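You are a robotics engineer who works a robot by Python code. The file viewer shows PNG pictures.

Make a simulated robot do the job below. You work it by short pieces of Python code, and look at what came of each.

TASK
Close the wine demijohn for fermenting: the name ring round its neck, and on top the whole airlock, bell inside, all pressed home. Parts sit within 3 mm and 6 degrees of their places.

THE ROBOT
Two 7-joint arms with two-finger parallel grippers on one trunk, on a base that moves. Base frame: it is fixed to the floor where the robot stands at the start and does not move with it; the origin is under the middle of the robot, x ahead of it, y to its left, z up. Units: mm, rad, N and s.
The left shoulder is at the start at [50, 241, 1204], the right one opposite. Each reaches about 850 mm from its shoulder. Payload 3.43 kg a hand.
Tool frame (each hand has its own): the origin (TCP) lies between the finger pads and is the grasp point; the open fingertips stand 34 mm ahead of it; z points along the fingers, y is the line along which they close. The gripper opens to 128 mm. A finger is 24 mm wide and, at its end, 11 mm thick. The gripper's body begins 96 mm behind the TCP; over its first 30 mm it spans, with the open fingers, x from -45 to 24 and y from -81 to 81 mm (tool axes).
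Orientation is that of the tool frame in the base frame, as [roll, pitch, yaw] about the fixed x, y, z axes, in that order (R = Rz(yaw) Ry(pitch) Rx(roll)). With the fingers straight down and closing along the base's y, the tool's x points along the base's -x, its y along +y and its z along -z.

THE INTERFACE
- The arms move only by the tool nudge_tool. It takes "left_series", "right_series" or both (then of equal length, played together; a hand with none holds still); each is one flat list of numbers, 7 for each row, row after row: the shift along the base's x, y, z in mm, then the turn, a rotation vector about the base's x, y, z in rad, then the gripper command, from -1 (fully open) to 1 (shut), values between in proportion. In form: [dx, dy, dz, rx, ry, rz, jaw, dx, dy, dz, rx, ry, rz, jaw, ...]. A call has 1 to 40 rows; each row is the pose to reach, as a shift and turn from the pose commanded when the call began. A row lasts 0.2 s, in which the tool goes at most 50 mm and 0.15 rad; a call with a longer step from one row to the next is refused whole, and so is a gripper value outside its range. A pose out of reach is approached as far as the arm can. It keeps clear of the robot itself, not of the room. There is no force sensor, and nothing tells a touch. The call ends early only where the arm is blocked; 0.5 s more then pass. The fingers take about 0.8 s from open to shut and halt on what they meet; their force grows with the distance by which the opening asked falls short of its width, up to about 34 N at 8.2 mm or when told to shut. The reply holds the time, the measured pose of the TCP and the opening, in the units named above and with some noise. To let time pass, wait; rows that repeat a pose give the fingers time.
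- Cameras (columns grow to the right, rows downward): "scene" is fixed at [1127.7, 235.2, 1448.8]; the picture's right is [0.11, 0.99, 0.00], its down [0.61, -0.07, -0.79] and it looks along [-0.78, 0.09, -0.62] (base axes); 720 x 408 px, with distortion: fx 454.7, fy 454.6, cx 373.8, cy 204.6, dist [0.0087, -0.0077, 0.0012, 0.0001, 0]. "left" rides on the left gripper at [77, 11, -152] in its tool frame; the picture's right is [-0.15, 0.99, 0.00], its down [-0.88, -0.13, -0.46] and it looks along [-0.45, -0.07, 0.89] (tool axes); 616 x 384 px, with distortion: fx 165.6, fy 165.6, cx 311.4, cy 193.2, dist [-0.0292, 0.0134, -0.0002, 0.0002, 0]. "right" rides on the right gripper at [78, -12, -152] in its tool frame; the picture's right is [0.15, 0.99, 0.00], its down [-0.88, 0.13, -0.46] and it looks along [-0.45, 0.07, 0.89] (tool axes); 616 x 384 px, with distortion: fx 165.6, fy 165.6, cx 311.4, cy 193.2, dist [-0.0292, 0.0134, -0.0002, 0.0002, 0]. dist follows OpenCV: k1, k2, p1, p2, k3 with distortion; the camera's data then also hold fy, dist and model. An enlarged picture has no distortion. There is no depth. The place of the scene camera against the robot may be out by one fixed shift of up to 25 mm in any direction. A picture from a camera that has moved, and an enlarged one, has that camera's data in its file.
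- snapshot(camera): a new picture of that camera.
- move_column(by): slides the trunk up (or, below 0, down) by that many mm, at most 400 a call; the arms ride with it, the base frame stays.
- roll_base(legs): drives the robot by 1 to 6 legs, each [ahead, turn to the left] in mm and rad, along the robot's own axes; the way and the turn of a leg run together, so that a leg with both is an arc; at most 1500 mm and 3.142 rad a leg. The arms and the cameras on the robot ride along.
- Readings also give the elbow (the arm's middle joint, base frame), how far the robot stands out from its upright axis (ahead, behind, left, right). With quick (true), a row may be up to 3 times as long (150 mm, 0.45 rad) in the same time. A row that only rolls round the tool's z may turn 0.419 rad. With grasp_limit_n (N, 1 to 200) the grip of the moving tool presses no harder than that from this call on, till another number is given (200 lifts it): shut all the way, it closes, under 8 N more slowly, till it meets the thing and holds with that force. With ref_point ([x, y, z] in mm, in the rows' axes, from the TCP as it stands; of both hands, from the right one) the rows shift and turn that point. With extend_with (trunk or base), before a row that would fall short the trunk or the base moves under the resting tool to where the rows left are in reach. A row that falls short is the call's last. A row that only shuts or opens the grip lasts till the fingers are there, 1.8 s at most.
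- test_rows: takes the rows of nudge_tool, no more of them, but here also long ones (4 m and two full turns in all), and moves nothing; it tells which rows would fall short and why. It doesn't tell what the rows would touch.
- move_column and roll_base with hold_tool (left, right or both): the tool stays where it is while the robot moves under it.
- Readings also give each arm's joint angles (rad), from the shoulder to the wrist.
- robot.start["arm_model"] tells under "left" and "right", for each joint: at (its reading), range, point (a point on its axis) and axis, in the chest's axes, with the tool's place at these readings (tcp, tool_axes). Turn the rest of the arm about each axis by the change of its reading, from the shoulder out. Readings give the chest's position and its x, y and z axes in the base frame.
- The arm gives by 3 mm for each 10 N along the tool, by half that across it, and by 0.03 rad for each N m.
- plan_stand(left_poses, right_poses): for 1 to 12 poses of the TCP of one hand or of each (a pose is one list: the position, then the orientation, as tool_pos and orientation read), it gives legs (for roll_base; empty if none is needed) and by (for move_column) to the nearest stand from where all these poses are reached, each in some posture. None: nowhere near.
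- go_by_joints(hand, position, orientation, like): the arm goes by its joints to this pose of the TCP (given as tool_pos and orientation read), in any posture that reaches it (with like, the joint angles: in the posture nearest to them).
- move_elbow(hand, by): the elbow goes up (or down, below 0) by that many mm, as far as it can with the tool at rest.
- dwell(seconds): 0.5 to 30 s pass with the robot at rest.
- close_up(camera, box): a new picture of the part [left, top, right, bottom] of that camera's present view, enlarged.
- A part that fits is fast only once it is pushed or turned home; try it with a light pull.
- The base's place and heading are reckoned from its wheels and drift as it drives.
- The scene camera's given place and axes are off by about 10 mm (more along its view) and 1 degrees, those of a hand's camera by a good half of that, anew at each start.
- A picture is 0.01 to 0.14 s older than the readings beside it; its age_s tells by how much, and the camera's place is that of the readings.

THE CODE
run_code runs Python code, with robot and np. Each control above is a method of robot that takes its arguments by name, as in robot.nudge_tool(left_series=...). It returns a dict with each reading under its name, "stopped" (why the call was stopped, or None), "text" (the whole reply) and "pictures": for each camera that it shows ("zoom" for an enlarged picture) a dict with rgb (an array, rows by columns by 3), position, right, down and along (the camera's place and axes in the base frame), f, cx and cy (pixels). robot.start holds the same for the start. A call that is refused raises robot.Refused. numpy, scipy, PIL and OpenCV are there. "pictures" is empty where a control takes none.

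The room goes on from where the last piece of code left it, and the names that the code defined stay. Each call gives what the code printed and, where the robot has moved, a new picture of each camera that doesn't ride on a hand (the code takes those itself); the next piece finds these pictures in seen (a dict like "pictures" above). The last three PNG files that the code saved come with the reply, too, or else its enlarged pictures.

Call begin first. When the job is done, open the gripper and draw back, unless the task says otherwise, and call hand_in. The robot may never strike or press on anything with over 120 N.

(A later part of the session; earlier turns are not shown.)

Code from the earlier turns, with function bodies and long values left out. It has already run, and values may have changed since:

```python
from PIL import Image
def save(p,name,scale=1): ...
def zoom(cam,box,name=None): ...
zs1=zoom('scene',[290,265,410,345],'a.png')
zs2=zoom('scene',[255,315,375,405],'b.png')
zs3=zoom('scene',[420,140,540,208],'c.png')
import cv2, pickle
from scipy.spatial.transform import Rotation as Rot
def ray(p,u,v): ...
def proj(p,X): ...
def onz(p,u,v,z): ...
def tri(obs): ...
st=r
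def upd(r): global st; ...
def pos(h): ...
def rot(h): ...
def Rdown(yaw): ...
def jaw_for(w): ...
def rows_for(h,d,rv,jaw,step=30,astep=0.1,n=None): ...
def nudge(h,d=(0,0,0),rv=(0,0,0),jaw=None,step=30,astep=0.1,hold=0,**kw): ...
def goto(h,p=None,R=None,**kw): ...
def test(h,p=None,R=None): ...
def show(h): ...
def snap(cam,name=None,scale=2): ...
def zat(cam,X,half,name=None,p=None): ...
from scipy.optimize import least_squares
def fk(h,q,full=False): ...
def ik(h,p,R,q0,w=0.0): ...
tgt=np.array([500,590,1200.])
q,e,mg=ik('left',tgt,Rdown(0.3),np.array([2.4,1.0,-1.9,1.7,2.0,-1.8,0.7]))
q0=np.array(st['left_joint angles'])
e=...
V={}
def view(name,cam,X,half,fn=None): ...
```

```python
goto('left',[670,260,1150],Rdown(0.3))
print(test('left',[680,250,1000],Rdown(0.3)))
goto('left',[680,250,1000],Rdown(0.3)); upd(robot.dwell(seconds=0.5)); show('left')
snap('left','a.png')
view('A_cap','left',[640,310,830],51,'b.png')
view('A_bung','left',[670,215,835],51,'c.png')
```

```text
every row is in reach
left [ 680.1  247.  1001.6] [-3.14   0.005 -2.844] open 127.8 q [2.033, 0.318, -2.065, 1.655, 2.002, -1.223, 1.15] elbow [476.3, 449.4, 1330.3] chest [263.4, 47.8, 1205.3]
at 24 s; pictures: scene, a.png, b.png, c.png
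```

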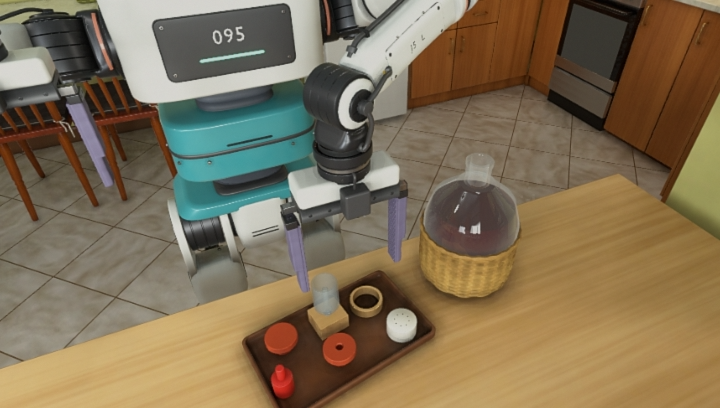

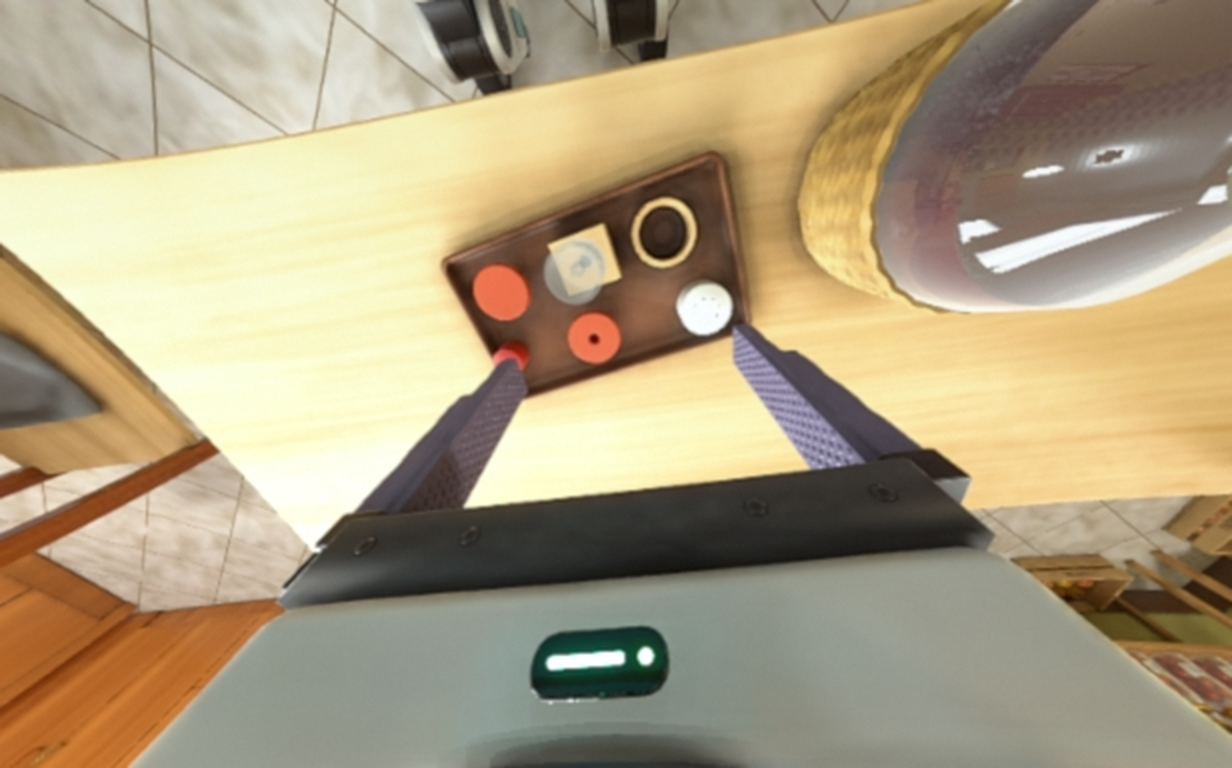

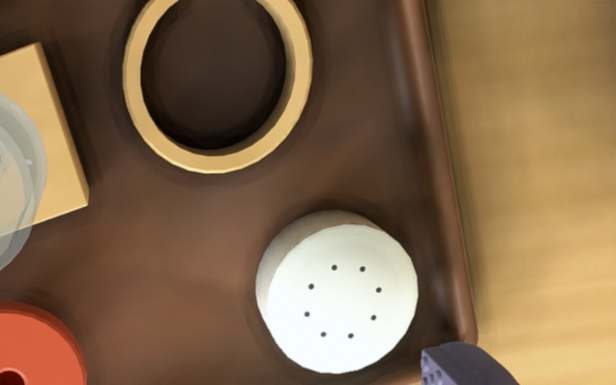

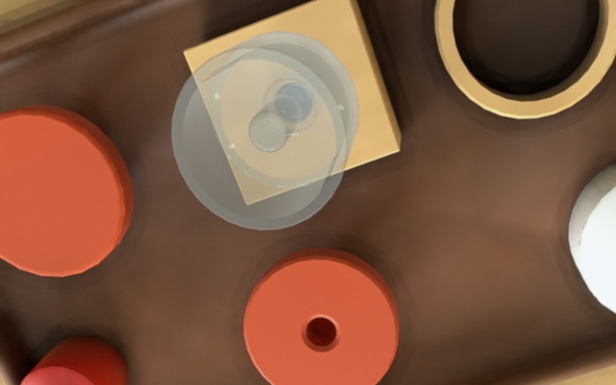

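```python
G={'cap':[657,336,830],'bung':[700,224,835],'body':[630,206,860],'ring':[604,280,825],'bell':[748,143,850]}
def views(tag,keys=G.keys(),cam='left'):
    for k in keys: view(tag+'_'+k,cam,G[k],51)
def sheet(names,fn,cols=3,sc=1.0):
    ims=[np.asarray(V[n]['rgb']).astype(np.uint8) if isinstance(n,str) else n for n in names]
    H=max(i.shape[0] for i in ims);W=max(i.shape[1] for i in ims)
    rows=(len(ims)+cols-1)//cols; out=np.zeros((H*rows,W*cols,3),np.uint8)
    for i,im in enumerate(ims):
        im=im.copy()
        if isinstance(names[i],str): cv2.putText(im,names[i],(5,18),0,0.6,(0,255,0),2)
        out[(i//cols)*H:(i//cols)*H+im.shape[0],(i%cols)*W:(i%cols)*W+im.shape[1]]=im
    if sc!=1: out=cv2.resize(out,None,fx=sc,fy=sc,interpolation=cv2.INTER_AREA if sc<1 else cv2.INTER_CUBIC)
    Image.fromarray(out).save(fn)
views('A')
def Rtilt(yaw,t): # fingers lean forward (along the yaw direction) by t
    return Rot.from_rotvec(t*np.array([np.sin(yaw),-np.cos(yaw),0]))*Rdown(yaw)
print(Rtilt(0.3,0.5).as_matrix()[:,2])
for tag,P,R in [('B',[730,240,985],Rdown(-0.5)),('C',[690,290,985],Rdown(1.1)),('D',[740,200,975],Rdown(0.3))]:
    t=test('left',P,R); print(tag,t)
    if 'every row' not in t: continue
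    goto('left',P,R); upd(robot.dwell(seconds=0.5)); show('left'); views(tag)
    view('s'+tag,'scene',pos('left')+[0,0,-20],90)
sheet([t+'_'+k for t in 'BCD' for k in ('cap','bung','body') if t+'_'+k in V],'a.png')
```

```text
[ 0.458  0.142 -0.878]
B every row is in reach
left [730.6 241.  985. ] [-3.14   0.007  2.64 ] open 127.8 q [1.874, 0.23, -1.963, 1.396, 1.929, -1.314, 0.262] elbow [502.9, 429.0, 1289.5] chest [263.3, 49.2, 1205.2]
C every row is in reach
left [690.  292.1 985.1] [ 3.138 -0.001 -2.042] open 127.8 q [2.054, 0.358, -2.183, 1.613, 2.047, -1.168, 1.812] elbow [466.7, 460.4, 1328.5] chest [263.4, 49.2, 1204.7]
D every row is in reach
left [738.6 198.  975.8] [-3.139 -0.006 -2.836] open 127.8 q [1.887, 0.086, -2.019, 1.302, 2.009, -1.274, 1.082] elbow [520.7, 388.4, 1289.2] chest [261.9, 47.6, 1202.3]
at 33 s; pictures: scene, a.png
```

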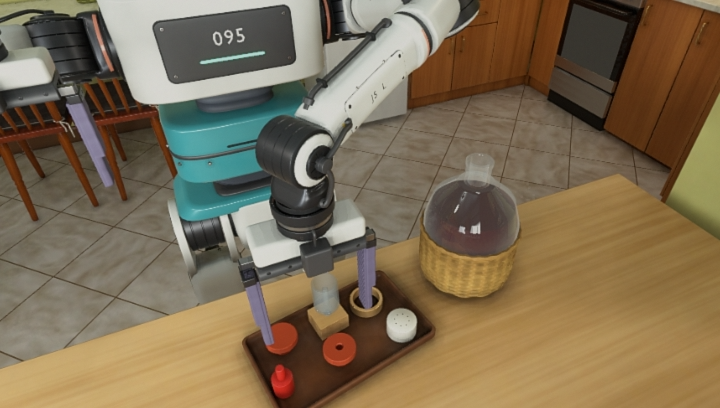

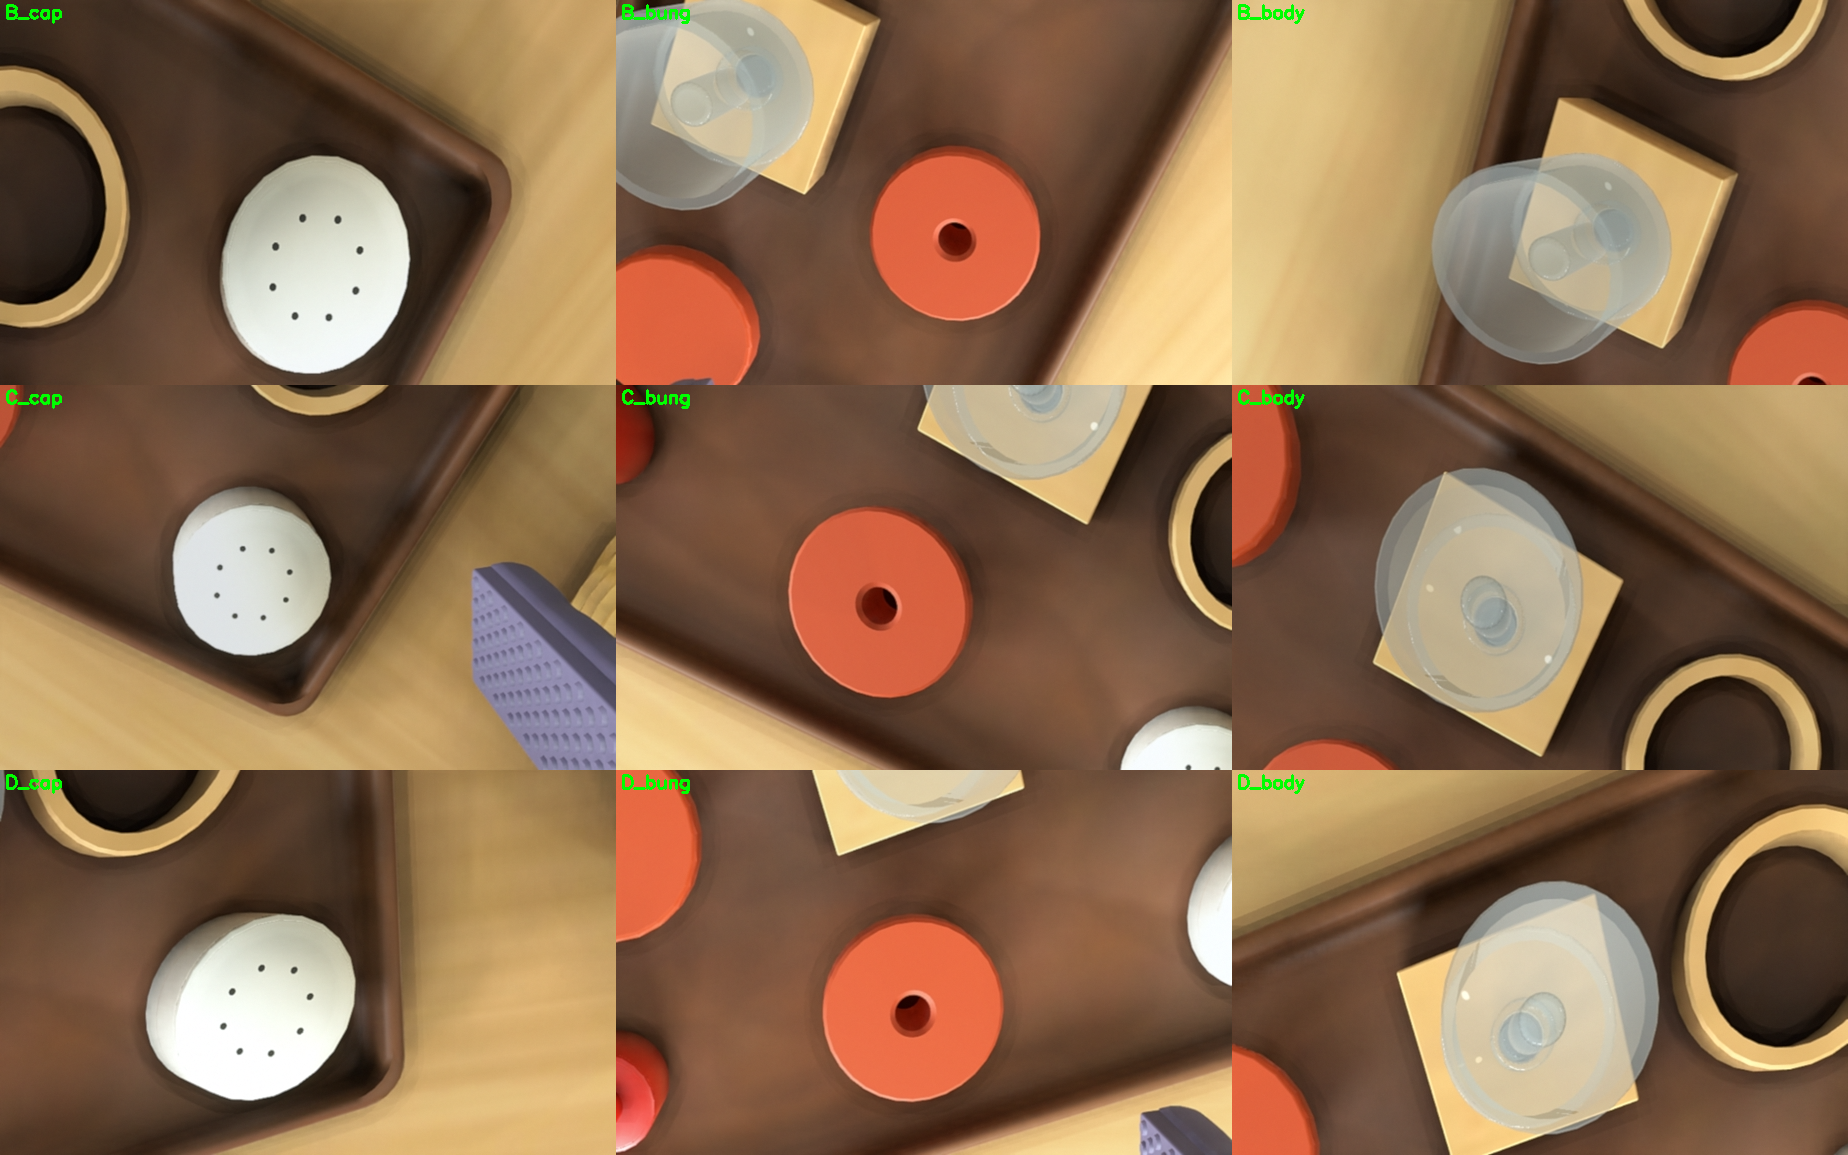

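```python
for tag,P,R in [('E',[650,230,985],Rtilt(0.3,0.5)),('F',[680,200,985],Rtilt(-0.4,0.55)),('H',[720,260,1100],Rdown(0.3))]:
    t=test('left',P,R); print(tag,t)
    if 'every row' not in t: continue
    goto('left',P,R); upd(robot.dwell(seconds=0.5)); show('left'); views(tag)
    view('s'+tag,'scene',pos('left')+[0,0,-20],90)
sheet([t+'_'+k for t in 'EFH' for k in ('cap','bung','body') if t+'_'+k in V],'a.png')
sheet([t+'_'+k for t in 'EFD' for k in ('ring','bell') if t+'_'+k in V],'b.png',2)
```

```text
E every row is in reach
left [651.  230.5 984.9] [ 3.141  0.495 -2.846] open 127.8 q [2.236, 0.206, -2.236, 2.173, 1.332, -0.96, 1.983] elbow [465.3, 416.5, 1382.9] chest [263.4, 47.9, 1203.9]
F every row is in reach
left [680.3 199.3 984. ] [3.138 0.557 2.744] open 127.8 q [2.142, 0.401, -2.239, 2.138, 1.197, -0.656, 1.236] elbow [448.6, 473.5, 1351.0] chest [263.4, 47.9, 1203.4]
H every row is in reach
left [ 721.7  260.3 1101.4] [-3.14   0.    -2.845] open 127.8 q [2.162, 0.239, -2.044, 1.356, 2.203, -1.429, 0.925] elbow [469.1, 422.5, 1365.9] chest [263.4, 47.9, 1203.8]
at 40 s; pictures: scene, a.png, b.png
```

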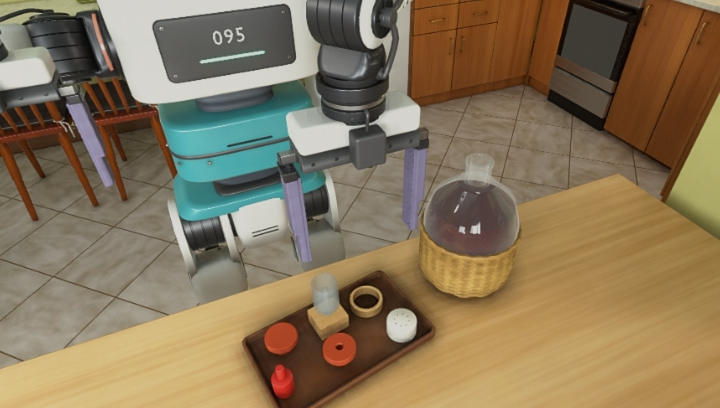

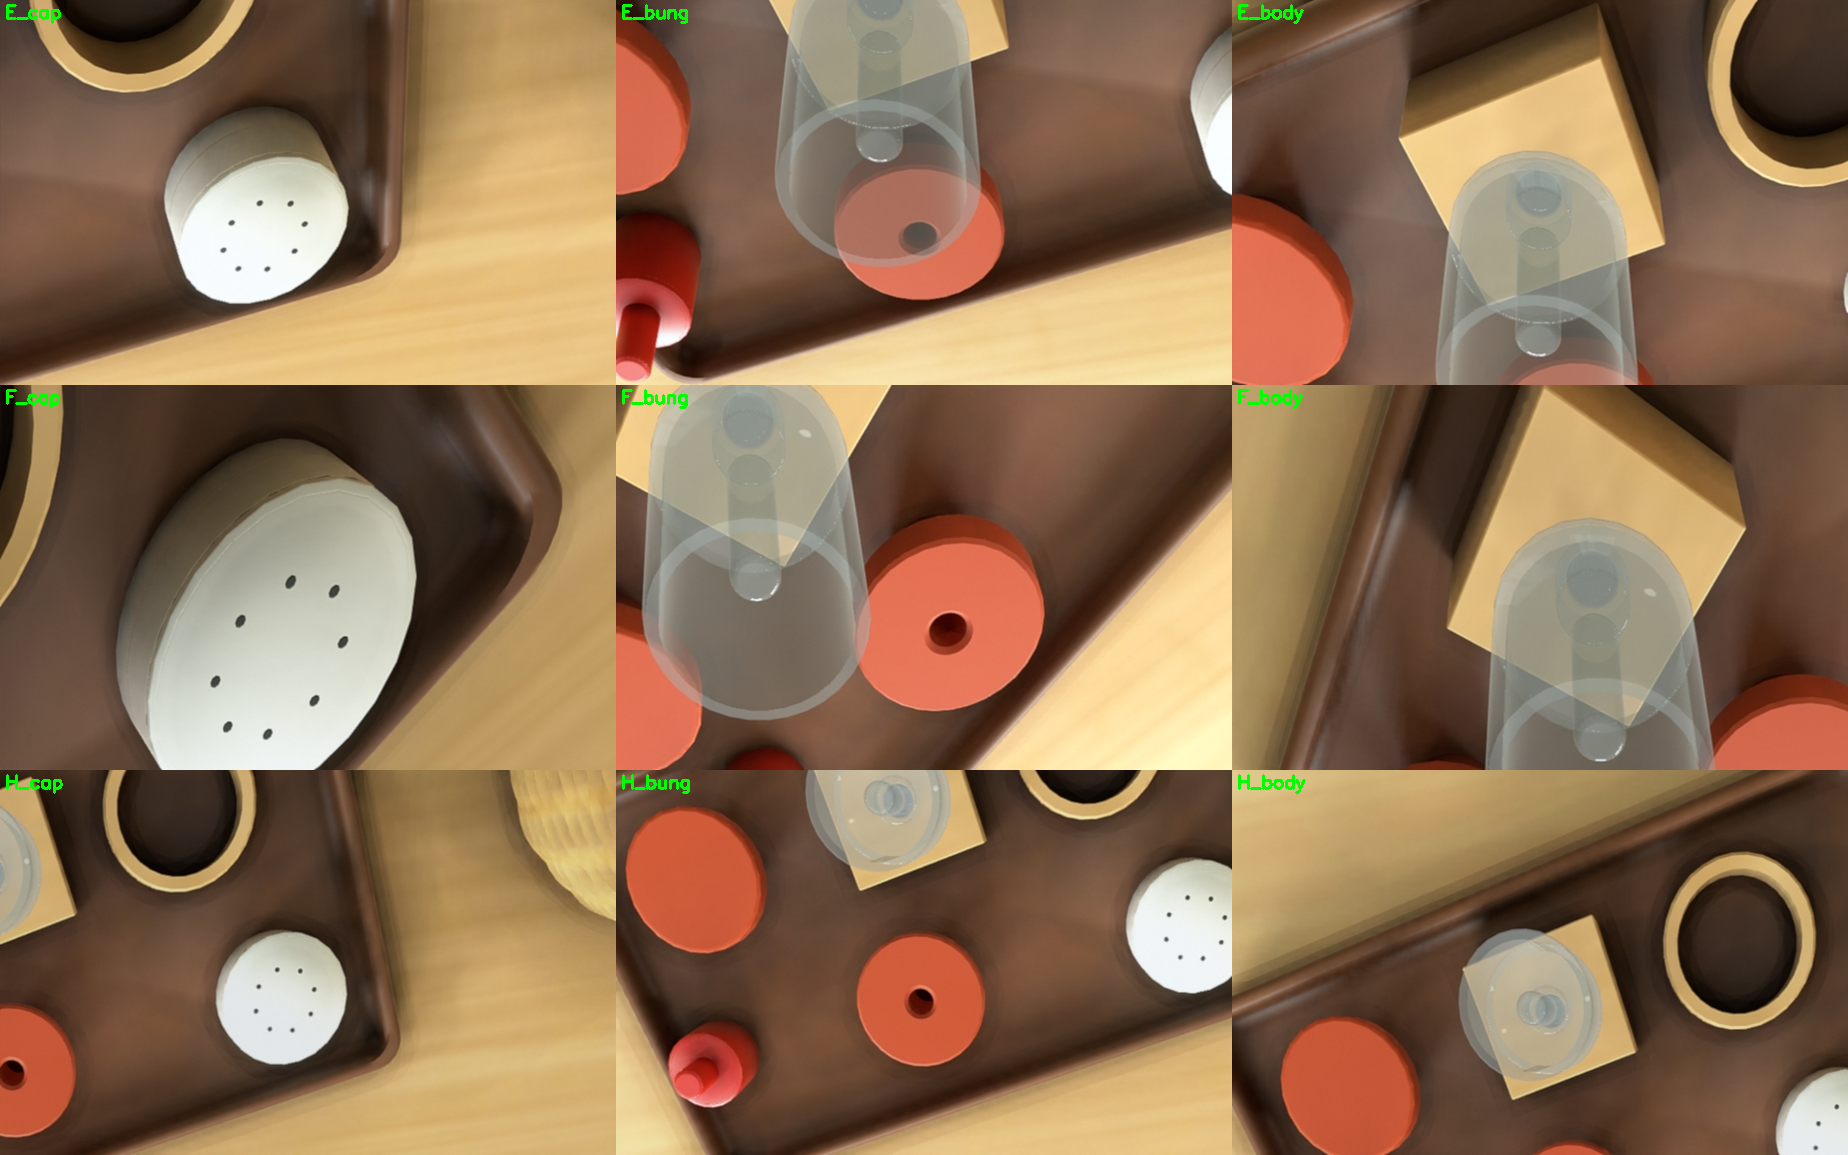

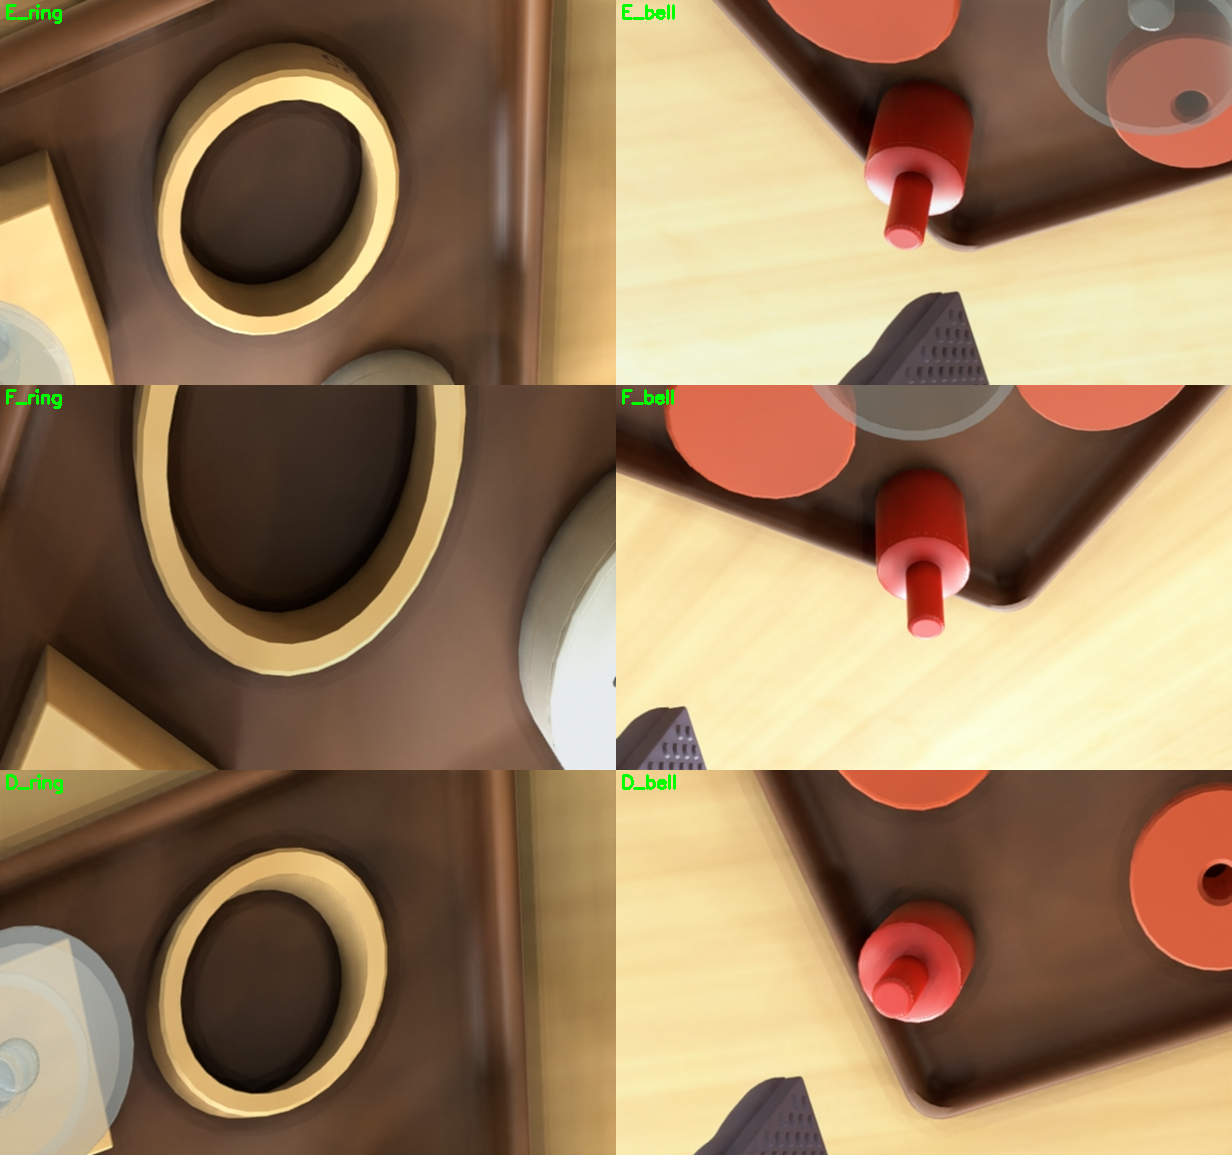

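```python
def dots(p):
    g=cv2.cvtColor(np.asarray(p['rgb']).astype(np.uint8),cv2.COLOR_RGB2GRAY).astype(float)
    med=cv2.medianBlur(g.astype(np.uint8),21).astype(float)
    m=((med>190)&(med-g>45)).astype(np.uint8)
    n,lab,stt,c=cv2.connectedComponentsWithStats(m)
    out=[]
    for i in range(1,n):
        if 5<=stt[i,4]<200 and max(stt[i,2:4])<20:
            x,y=c[i]; yy,xx=np.mgrid[0:g.shape[0],0:g.shape[1]]
            ring=(np.abs(np.hypot(xx-x,yy-y)-10)<1)
            if g[ring].min()>150: out.append(c[i])
    return np.array(out)
V['zs1']=zs1;V['zs2']=zs2;V['zs3']=zs3
for k in ('zs1','zs2','zs3'): V[k]['cam']='scene'
OBS=[]
ref=None
for n in [t+'_cap' for t in 'ABCDEFH']+['zs1']:
    d=dots(V[n]); W=np.array([onz(V[n],u,v,830) for u,v in d]); c=W.mean(0)
    ang=np.degrees(np.arctan2(W[:,1]-c[1],W[:,0]-c[0]))%360
    if ref is None: ref=np.sort(ang)[0]
    idx=np.round((ang-ref)/45).astype(int)%8
    print(n,len(d),c,np.sort(ang).round(0))
    if len(d)==8 and len(set(idx))==8:
        for i,(u,v) in zip(idx,d): OBS.append((n,'d%d'%i,u,v,0.7))
man={'B_bung':{'hole':(339,241),'K1':(35,124),'K4':(189,194)},'B_body':{'K2':(327,98),'K4':(430,348),'K1':(276,278)},
'C_body':{'K1':(212,87),'K2':(391,195),'K3':(309,371),'K4':(141,278)},'C_bung':{'hole':(261,222)},
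'D_bung':{'hole':(297,243),'K4':(222,85)},'D_body':{'K1':(165,203),'K2':(363,125),'K3':(406,329)},
'E_body':{'K1':(167,137),'K2':(369,58),'K3':(433,243)},'E_bung':{'hole':(303,238)},
'F_body':{'K3':(514,143),'K1':(215,243),'K4':(398,341)},'F_bung':{'hole':(332,249)},
'H_body':{'K1':(231,198),'K2':(360,145),'K3':(404,281),'K4':(281,330)},'H_bung':{'hole':(305,233),'knob':(73,313)},
'E_bell':{'knob':(288,238)},'F_bell':{'knob':(310,242)},'D_bell':{'knob':(276,228)},
'zs1':{'K1':(141,232),'K4':(211,331),'K3':(351,257)},'zs2':{'hole':(471,144),'knob':(197,243)}}
for n,d in man.items():
    for k,(u,v) in d.items(): OBS.append((n,k,u,v,1.2))
def corr(p,dl):
    """camera data with mount correction dl (rotvec, shift in camera axes)"""
    M=np.array([p['right'],p['down'],p['along']],float).T
    U,_,Wt=np.linalg.svd(M); M=U@Wt
    M2=M@Rot.from_rotvec(dl[:3]).as_matrix()
    q=dict(p); q['position']=np.array(p['position'])+M@dl[3:6]; q['right'],q['down'],q['along']=M2.T
    return q
def pj(p,X):
    d=np.array(X,float)-p['position']; z=d@p['along']
    return np.stack([p['cx']+p['f']*(d@p['right'])/z,p['cy']+p['f']*(d@p['down'])/z],-1)
def ba(OBS,cams=('left',),verbose=True,sp=0.5,sr=0.002):
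    obs=[o for o in OBS if V[o[0]]['cam'] in cams]
    names=sorted({o[1] for o in obs}); tags=sorted({o[0].split('_')[0] for o in obs if V[o[0]]['cam']!='scene'})
    X0=[tri([(V[o[0]],o[2],o[3]) for o in obs if o[1]==k])[0] for k in names]
    nc=len(cams)
    def un(x): return x[:6*nc].reshape(-1,6),x[6*nc:6*nc+6*len(tags)].reshape(-1,6),x[6*nc+6*len(tags):].reshape(-1,3)
    def f(x):
        C,T,X=un(x); res=[];cache={}
        for n,k,u,v,s in obs:
            if n not in cache:
                dl=C[cams.index(V[n]['cam'])].copy()
                if V[n]['cam']!='scene': dl=dl+T[tags.index(n.split('_')[0])]
                cache[n]=corr(V[n],dl)
            res+=list((pj(cache[n],X[names.index(k)])-[u,v])/s)
        for i,c in enumerate(cams): res+=list(C[i]/(([0.012]*3+[5]*3) if c!='scene' else [0.02]*3+[20]*3))
        res+=list((T/([sr]*3+[sp]*3)).ravel())
        return np.array(res)
    s=least_squares(f,np.r_[np.zeros(6*nc+6*len(tags)),np.ravel(X0)],x_scale='jac',loss='soft_l1',f_scale=2)
    C,T,X=un(s.x); sd=np.sqrt(np.diag(np.linalg.inv(s.jac.T@s.jac))); Cs,Ts,Xs=un(sd)
    if verbose:
        print('rms',np.sqrt(np.mean(s.fun[:2*len(obs)]**2)))
        for i,c in enumerate(cams): print(c,C[i][:3]*1000,C[i][3:],'sd',Cs[i][:3]*1000,Cs[i][3:])
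        for t,x in zip(tags,T): print(t,x[:3]*1000,x[3:])
        for k,x,e in zip(names,X,Xs): print(k,x,e)
        for o,rr in zip(obs,s.fun[:2*len(obs)].reshape(-1,2)):
            if np.abs(rr).max()>2.5: print('out',o,rr)
    return dict(zip(cams,C)),dict(zip(names,X)),dict(zip(tags,T))
CC,XX,TT=ba(OBS)
```

```text
A_cap 8 [671.206 330.322 830.   ] [ 28.  73. 118. 163. 209. 253. 298. 343.]
B_cap 8 [672.681 329.043 830.   ] [ 28.  73. 118. 163. 208. 253. 298. 343.]
C_cap 8 [671.841 327.46  830.   ] [ 28.  73. 118. 163. 208. 253. 298. 343.]
D_cap 8 [670.633 329.024 830.   ] [ 28.  73. 118. 163. 208. 253. 298. 343.]
E_cap 8 [671.784 329.153 830.   ] [ 28.  73. 118. 163. 208. 254. 298. 343.]
F_cap 7 [675.031 328.268 830.   ] [ 35.  82. 124. 204. 245. 292. 343.]
H_cap 8 [670.875 329.58  830.   ] [ 28.  73. 118. 163. 208. 253. 298. 343.]
zs1 8 [657.38  335.387 830.   ] [ 28.  73. 119. 163. 208. 254. 298. 343.]
rms 0.2912085242967927
left [-2.568 -7.267  6.375] [-0.16   1.31   0.302] sd [5.201 4.044 5.632] [1.193 1.892 1.678]
A [-0.456 -1.817 -0.225] [-0.314  0.066  0.073]
B [0.601 1.34  0.413] [ 0.222 -0.188  0.185]
C [0.976 0.697 0.4  ] [ 0.15  -0.277  0.044]
D [-0.265  1.076 -0.16 ] [0.215 0.074 0.092]
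E [-1.066 -0.465  0.593] [-0.056  0.214  0.224]
F [ 0.121 -0.282 -0.431] [-0.089  0.027 -0.436]
H [ 0.013 -0.808 -0.415] [-0.134  0.089 -0.21 ]
K1 [636.458 172.273 835.323] [0.726 0.805 1.49 ]
K2 [613.024 218.268 835.963] [0.715 0.786 1.542]
K3 [655.115 239.784 835.715] [0.658 0.706 1.494]
K4 [678.735 194.077 835.325] [0.661 0.734 1.546]
d0 [684.648 332.541 833.304] [0.893 0.922 1.537]
d1 [677.602 338.405 833.348] [0.921 0.94  1.539]
d2 [668.474 337.572 833.341] [0.924 0.932 1.531]
d3 [662.656 330.513 833.322] [0.899 0.904 1.519]
d4 [663.5   321.418 833.211] [0.861 0.871 1.51 ]
d5 [670.508 315.539 833.333] [0.831 0.851 1.506]
d6 [679.65  316.399 833.246] [0.83  0.858 1.512]
d7 [685.498 323.476 833.149] [0.856 0.888 1.526]
hole [716.665 221.78  839.548] [0.7   0.744 1.505]
knob [756.891 135.118 862.945] [1.011 1.036 1.623]
at 40 s; pictures: none, as the robot has not moved
```

```python
def T2W(z,x): return z['Lp']+z['LR'].apply(np.array(x,float))
def draw(z,pts,dl,col=(0,255,0),im=None,r=2):
    im=np.asarray(z['rgb']).astype(np.uint8).copy() if im is None else im
    for u,v in np.atleast_2d(pj(corr(z,dl),pts)): cv2.circle(im,(int(round(u*16)),int(round(v*16))),r*16,col,1,cv2.LINE_AA,4)
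    return im
tipc=lambda w,o=63.9:[[w,o,34],[-w,o,34],[w,-o,34],[-w,-o,34]]
zf1=view('tipP','left',pos('left')+rot('left').apply([0,64,34]),30)
zf2=view('tipM','left',pos('left')+rot('left').apply([0,-64,34]),30)
sheet([draw(z,T2W(z,tipc(12)),CC['left']) for z in (zf1,zf2)],'a.png',2)
sheet([draw(V[n],T2W(V[n],tipc(12)),np.zeros(6)) for n in ('s1','sB','sC','sD','sE','sH')],'b.png',2)
```

```text
at 40 s; pictures: a.png, b.png
```

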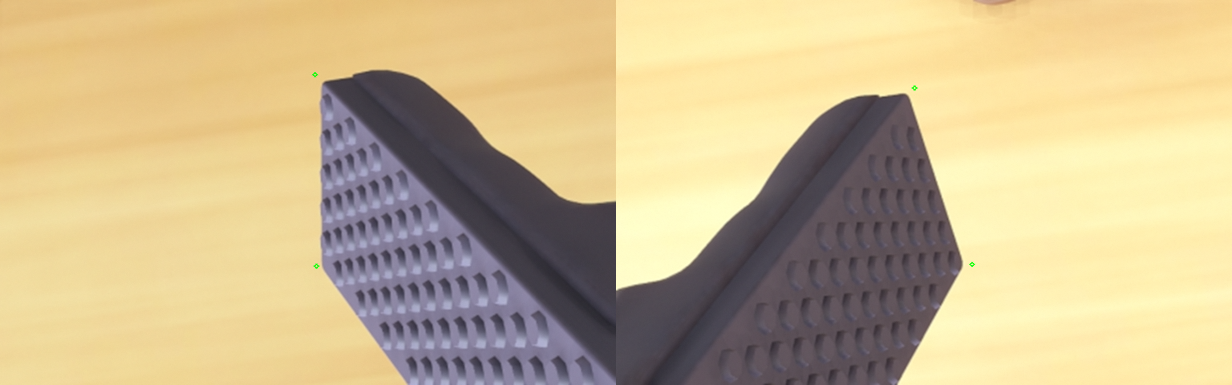

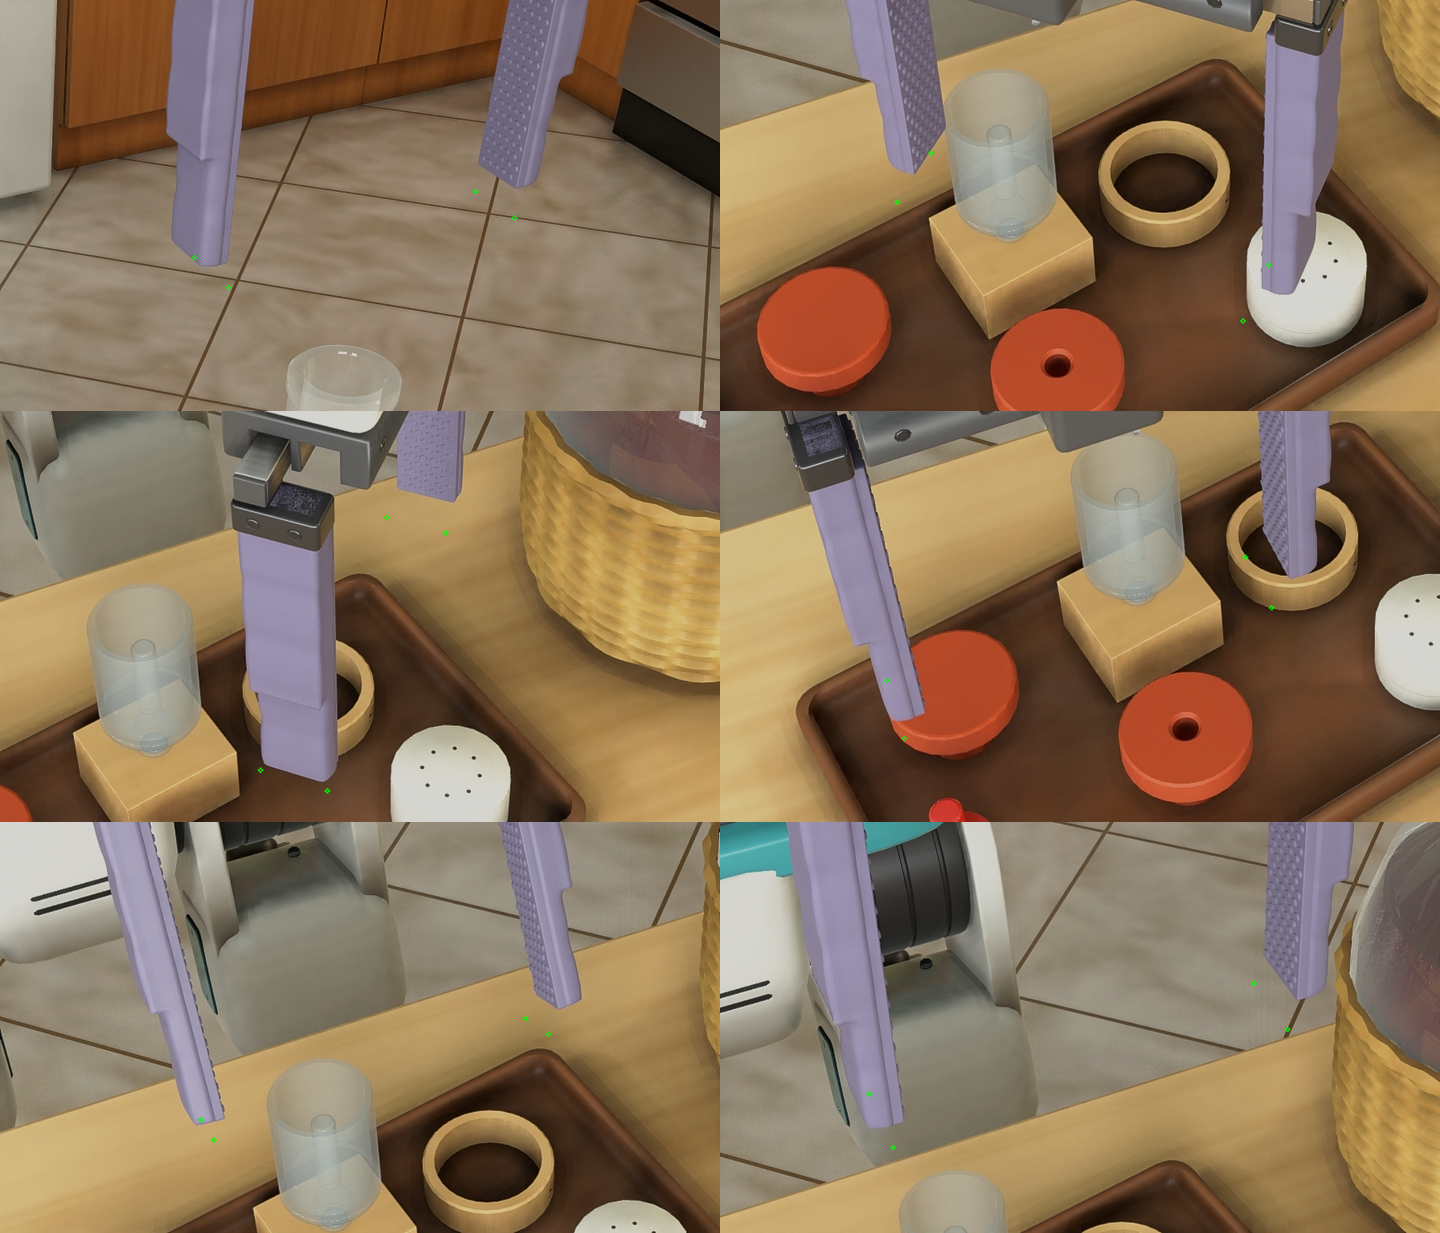

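```python
TIPS=[('tipP',1,1,323,82,3),('tipP',-1,1,322,266,3),('tipM',1,-1,292,95,3),('tipM',-1,-1,346,266,3),
('s1',1,1,478,163,2),('s1',-1,1,515,188,2),('s1',-1,-1,229,264,2),
('sB',-1,-1,194,174,2),('sB',1,-1,226,127,2),('sB',-1,1,542,290,2),
('sC',1,1,397,77,2),('sC',-1,1,455,91,2),
('sD',1,1,542,116,2),('sD',-1,1,570,166,2),('sD',-1,-1,204,304,2),
('sE',1,1,535,170,2),('sE',-1,1,558,186,2),('sE',-1,-1,224,296,2),
('sH',1,1,544,133,2),('sH',-1,1,578,176,2),('sH',-1,-1,184,302,2)]
def ba2(OBS,TIPS,cams=('left','scene'),sp=0.5,sr=0.002):
    obs=[o for o in OBS if V[o[0]]['cam'] in cams]
    names=sorted({o[1] for o in obs}); tags=sorted({o[0].split('_')[0] for o in obs if V[o[0]]['cam']!='scene'})
    X0=[tri([(V[o[0]],o[2],o[3]) for o in obs if o[1]==k])[0] for k in names]
    nc=len(cams)
    def un(x): return x[:6*nc].reshape(-1,6),x[6*nc:6*nc+6*len(tags)].reshape(-1,6),x[6*nc+6*len(tags):-3].reshape(-1,3),x[-3:]
    def f(x):
        C,T,X,F=un(x); res=[];cache={}
        for n,k,u,v,s in obs:
            if n not in cache:
                dl=C[cams.index(V[n]['cam'])].copy()
                if V[n]['cam']!='scene': dl=dl+T[tags.index(n.split('_')[0])]
                cache[n]=corr(V[n],dl)
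            res+=list((pj(cache[n],X[names.index(k)])-[u,v])/s)
        for n,a,b,u,v,s in TIPS:
            z=V[n]; res+=list((pj(corr(z,C[cams.index(z['cam'])]),T2W(z,[a*(11.7+F[0]),b*(z['Lo']/2+F[1]),34+F[2]]))-[u,v])/s)
        for i,c in enumerate(cams): res+=list(C[i]/(([0.012]*3+[5]*3) if c!='scene' else [0.02]*3+[20]*3))
        res+=list((T/([sr]*3+[sp]*3)).ravel())+list(F/0.5)
        return np.array(res)
    s=least_squares(f,np.r_[np.zeros(6*nc+6*len(tags)),np.ravel(X0),0,0,0],x_scale='jac',loss='soft_l1',f_scale=2)
    C,T,X,F=un(s.x); sd=np.sqrt(np.diag(np.linalg.inv(s.jac.T@s.jac))); Cs,Ts,Xs,Fs=un(sd)
    print('rms',np.sqrt(np.mean(s.fun[:2*len(obs)]**2)),'F',F)
    for i,c in enumerate(cams): print(c,C[i][:3]*1000,C[i][3:],'sd',Cs[i][:3]*1000,Cs[i][3:])
    for t,x in zip(tags,T): print(t,x[:3]*1000,x[3:])
    for k,x,e in zip(names,X,Xs): print(k,x,e)
    for o,rr in zip(obs+TIPS,s.fun[:2*len(obs+TIPS)].reshape(-1,2)):
        if np.abs(rr).max()>1.5: print('out',o,rr)
    return dict(zip(cams,C)),dict(zip(names,X)),dict(zip(tags,T))
CC,XX,TT=ba2(OBS,TIPS)
print('cap',np.mean([XX['d%d'%i] for i in range(8)],0),'block',np.mean([XX['K%d'%i] for i in (1,2,3,4)],0))
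```

```text
rms 0.30330451643041434 F [ 0.032  0.908 -0.063]
left [-4.548 -8.921  7.106] [0.307 0.43  0.261] sd [3.578 2.571 2.107] [0.616 0.793 0.673]
scene [-11.242  -3.581  13.46 ] [-0.668  0.977 -6.722] sd [2.856 2.403 1.273] [1.623 1.971 1.057]
A [-0.596 -1.534 -0.115] [-0.263  0.093  0.074]
B [0.562 0.971 0.841] [ 0.178 -0.172  0.169]
C [0.553 0.835 0.788] [ 0.222 -0.214  0.183]
D [-0.217  1.142  0.277] [0.312 0.083 0.054]
E [-1.196 -0.113  0.232] [-0.007  0.265  0.26 ]
F [ 0.025 -0.46  -0.579] [-0.142  0.072 -0.487]
H [ 0.29  -0.541 -0.055] [-0.072  0.038 -0.194]
K1 [636.153 172.631 835.523] [0.453 0.428 0.817]
K2 [612.836 218.555 835.914] [0.473 0.41  0.873]
K3 [654.957 239.996 835.688] [0.437 0.347 0.818]
K4 [678.332 194.389 835.944] [0.432 0.378 0.845]
d0 [684.609 332.622 833.214] [0.48  0.357 0.829]
d1 [677.574 338.475 833.262] [0.49  0.367 0.834]
d2 [668.451 337.664 833.243] [0.495 0.369 0.834]
d3 [662.635 330.625 833.166] [0.492 0.363 0.829]
d4 [663.432 321.506 833.224] [0.481 0.352 0.822]
d5 [670.448 315.642 833.235] [0.471 0.343 0.816]
d6 [679.566 316.478 833.244] [0.467 0.341 0.816]
d7 [685.416 323.529 833.173] [0.471 0.346 0.821]
hole [716.277 221.893 839.843] [0.436 0.335 0.803]
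knob [756.543 135.183 862.862] [0.475 0.435 0.787]
out ('sD', -1, -1, 204, 304, 2) [-0.25  -1.936]
out ('sE', 1, 1, 535, 170, 2) [ 1.83 -0.13]
out ('sE', -1, 1, 558, 186, 2) [ 1.537 -0.782]
out ('sE', -1, -1, 224, 296, 2) [ 1.875 -0.959]
cap [674.017 327.068 833.22 ] block [645.569 206.393 835.767]
at 40 s; pictures: none, as the robot has not moved
```

```python
from scipy.ndimage import map_coordinates, gaussian_filter
def cam_of(n):
    z=V[n] if isinstance(n,str) else n
    dl=CC.get(z['cam'],np.zeros(6)).copy()
    if isinstance(n,str) and n.split('_')[0] in TT: dl=dl+TT[n.split('_')[0]]
    return corr(z,dl)
def circ(c,r,n=72,ax=None):
    a=np.linspace(0,2*np.pi,n,endpoint=False)
    P=np.stack([r*np.cos(a),r*np.sin(a),0*a],1)
    if ax is not None: P=ax.apply(P)
    return P+np.array(c,float)
def overlay(n,circles,sc=1,crop=None,dotted=True):
    p=cam_of(n); im=np.asarray(p['rgb']).astype(np.uint8).copy()
    if sc!=1: im=cv2.resize(im,None,fx=sc,fy=sc,interpolation=cv2.INTER_CUBIC)
    cols=[(0,255,0),(0,0,255),(255,0,255),(0,200,255),(255,255,0),(255,0,0)]
    for i,c in enumerate(circles):
        uv=(pj(p,circ(c[:3],c[3],48))+0.5)*sc-0.5
        for u,v in uv:
            if abs(u)<5000 and abs(v)<5000: cv2.circle(im,(int(u*16),int(v*16)),14,cols[i%6],-1,cv2.LINE_AA,4)
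    if isinstance(n,str): cv2.putText(im,n,(5,18),0,0.6,(0,255,0),2)
    return im
def fitpts(pts,c0,fix={}):
    """pts: {view:[(u,v),..]} on one level circle"""
    free=[i for i in range(4) if i not in fix]
    def full(x):
        c=np.array(c0,float); c[free]=x
        for i,v in fix.items(): c[i]=v
        return c
    cams={n:cam_of(n) for n in pts}
    def f(x):
        c=full(x); res=[]
        for n,uv in pts.items():
            C=pj(cams[n],circ(c[:3],c[3],180)); Tn=np.roll(C,-1,0)-np.roll(C,1,0); Tn/=np.linalg.norm(Tn,axis=1)[:,None]
            uv=np.array(uv,float); D=uv[:,None]-C[None]; i=np.argmin((D**2).sum(2),1); d=uv-C[i]
            res+=list(d[:,0]*Tn[i,1]-d[:,1]*Tn[i,0])
        return np.array(res)
    s=least_squares(f,np.array(c0,float)[free],loss='soft_l1',f_scale=1.0,diff_step=1e-5)
    return full(s.x),float(np.median(np.abs(s.fun)))
def fitedge(names,c0,fix={},wins=(8,4,2.5),sign=0,thr=3):
    c=np.array(c0,float)
    for w in wins:
        pts={}
        for n in names:
            p=cam_of(n); im=gaussian_filter(np.asarray(p['rgb']).astype(float),(0.8,0.8,0)); H,W=im.shape[:2]
            C=pj(p,circ(c[:3],c[3],72)); Tn=np.roll(C,-1,0)-np.roll(C,1,0); N=np.stack([Tn[:,1],-Tn[:,0]],1); N/=np.linalg.norm(N,axis=1)[:,None]
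            N*=np.sign(((C-C.mean(0))*N).sum(1))[:,None]
            ts=np.arange(-w,w+.01,0.25); L=[]
            for a,nn in zip(C,N):
                q=a+ts[:,None]*nn
                if q.min()<2 or q[:,0].max()>W-3 or q[:,1].max()>H-3: continue
                pr_=np.stack([map_coordinates(im[...,k],[q[:,1],q[:,0]],order=1) for k in range(3)],1)
                g=np.gradient(pr_,0.25,axis=0); g=np.linalg.norm(g,axis=1)/1.73 if sign==0 else sign*g.mean(1)
                g=gaussian_filter(g,1.5); i=np.argmax(g)
                if g[i]>thr and 0<i<len(ts)-1: L.append(q[i])
            if L: pts[n]=L
        c,e=fitpts(pts,c,fix)
    return c,round(e,2)
for n,uv in [('D_ring',(273,212)),('E_ring',(277,205)),('H_body',(508,171))]: print(onz(cam_of(n),*uv,820))
o=tri([(cam_of('E_ring'),277,205),(cam_of('H_body'),508,171),(cam_of('zs1'),442,170)]);print(o)
ring_o,e=fitedge(['A_ring','B_ring','C_ring','H_ring','zs1'],list(o[0])+[29],sign=-1);print('ring out',ring_o,e)
ring_i,e=fitedge(['A_ring','B_ring','C_ring','D_ring','E_ring','H_ring','zs1'],list(ring_o[:3])+[24],sign=1);print('ring in',ring_i,e)
bung_t,e=fitedge(['A_bung','C_bung','D_bung','H_bung','B_bung'],list(XX['hole'])+[26]);print('bung',bung_t,e)
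cap_t,e=fitedge(['A_cap','B_cap','C_cap','H_cap'],[674,327,832.5,24.5],fix={2:832.5});print('cap',cap_t,e)
o=tri([(cam_of('zs1'),227,90),(cam_of('F_bung'),141,234),(cam_of('E_bung'),262,183)]);print(o)
body_t,e=fitedge(['zs1','F_bung','E_bung','B_body','C_body','D_body','H_body'],list(o[0])+[21]);print('body',body_t,e)
sheet([overlay('zs1',[ring_o,ring_i,bung_t,cap_t,body_t],2)],'a.png',1)
sheet([overlay(n,[ring_o,ring_i,bung_t,cap_t,body_t]) for n in ['E_bung','F_bung','E_ring','D_body','E_cap','C_body']],'b.png',3)
```

```text
[611.371 274.867 820.   ]
[612.255 274.29  820.   ]
[612.29  274.363 820.   ]
(array([611.95 , 274.071, 821.637]), [0.4, 0.5, 0.3])
ring out [613.389 274.04  823.321  28.876] 0.22
ring in [613.261 274.081 824.089  23.56 ] 0.25
bung [716.558 221.932 840.129  25.338] 0.47
cap [674.041 326.994 832.5    24.637] 0.2
(array([644.606, 206.305, 909.11 ]), [0.2, 0.4, 0.6])
body [645.395 206.138 909.668  20.886] 0.53
at 40 s; pictures: a.png, b.png
```

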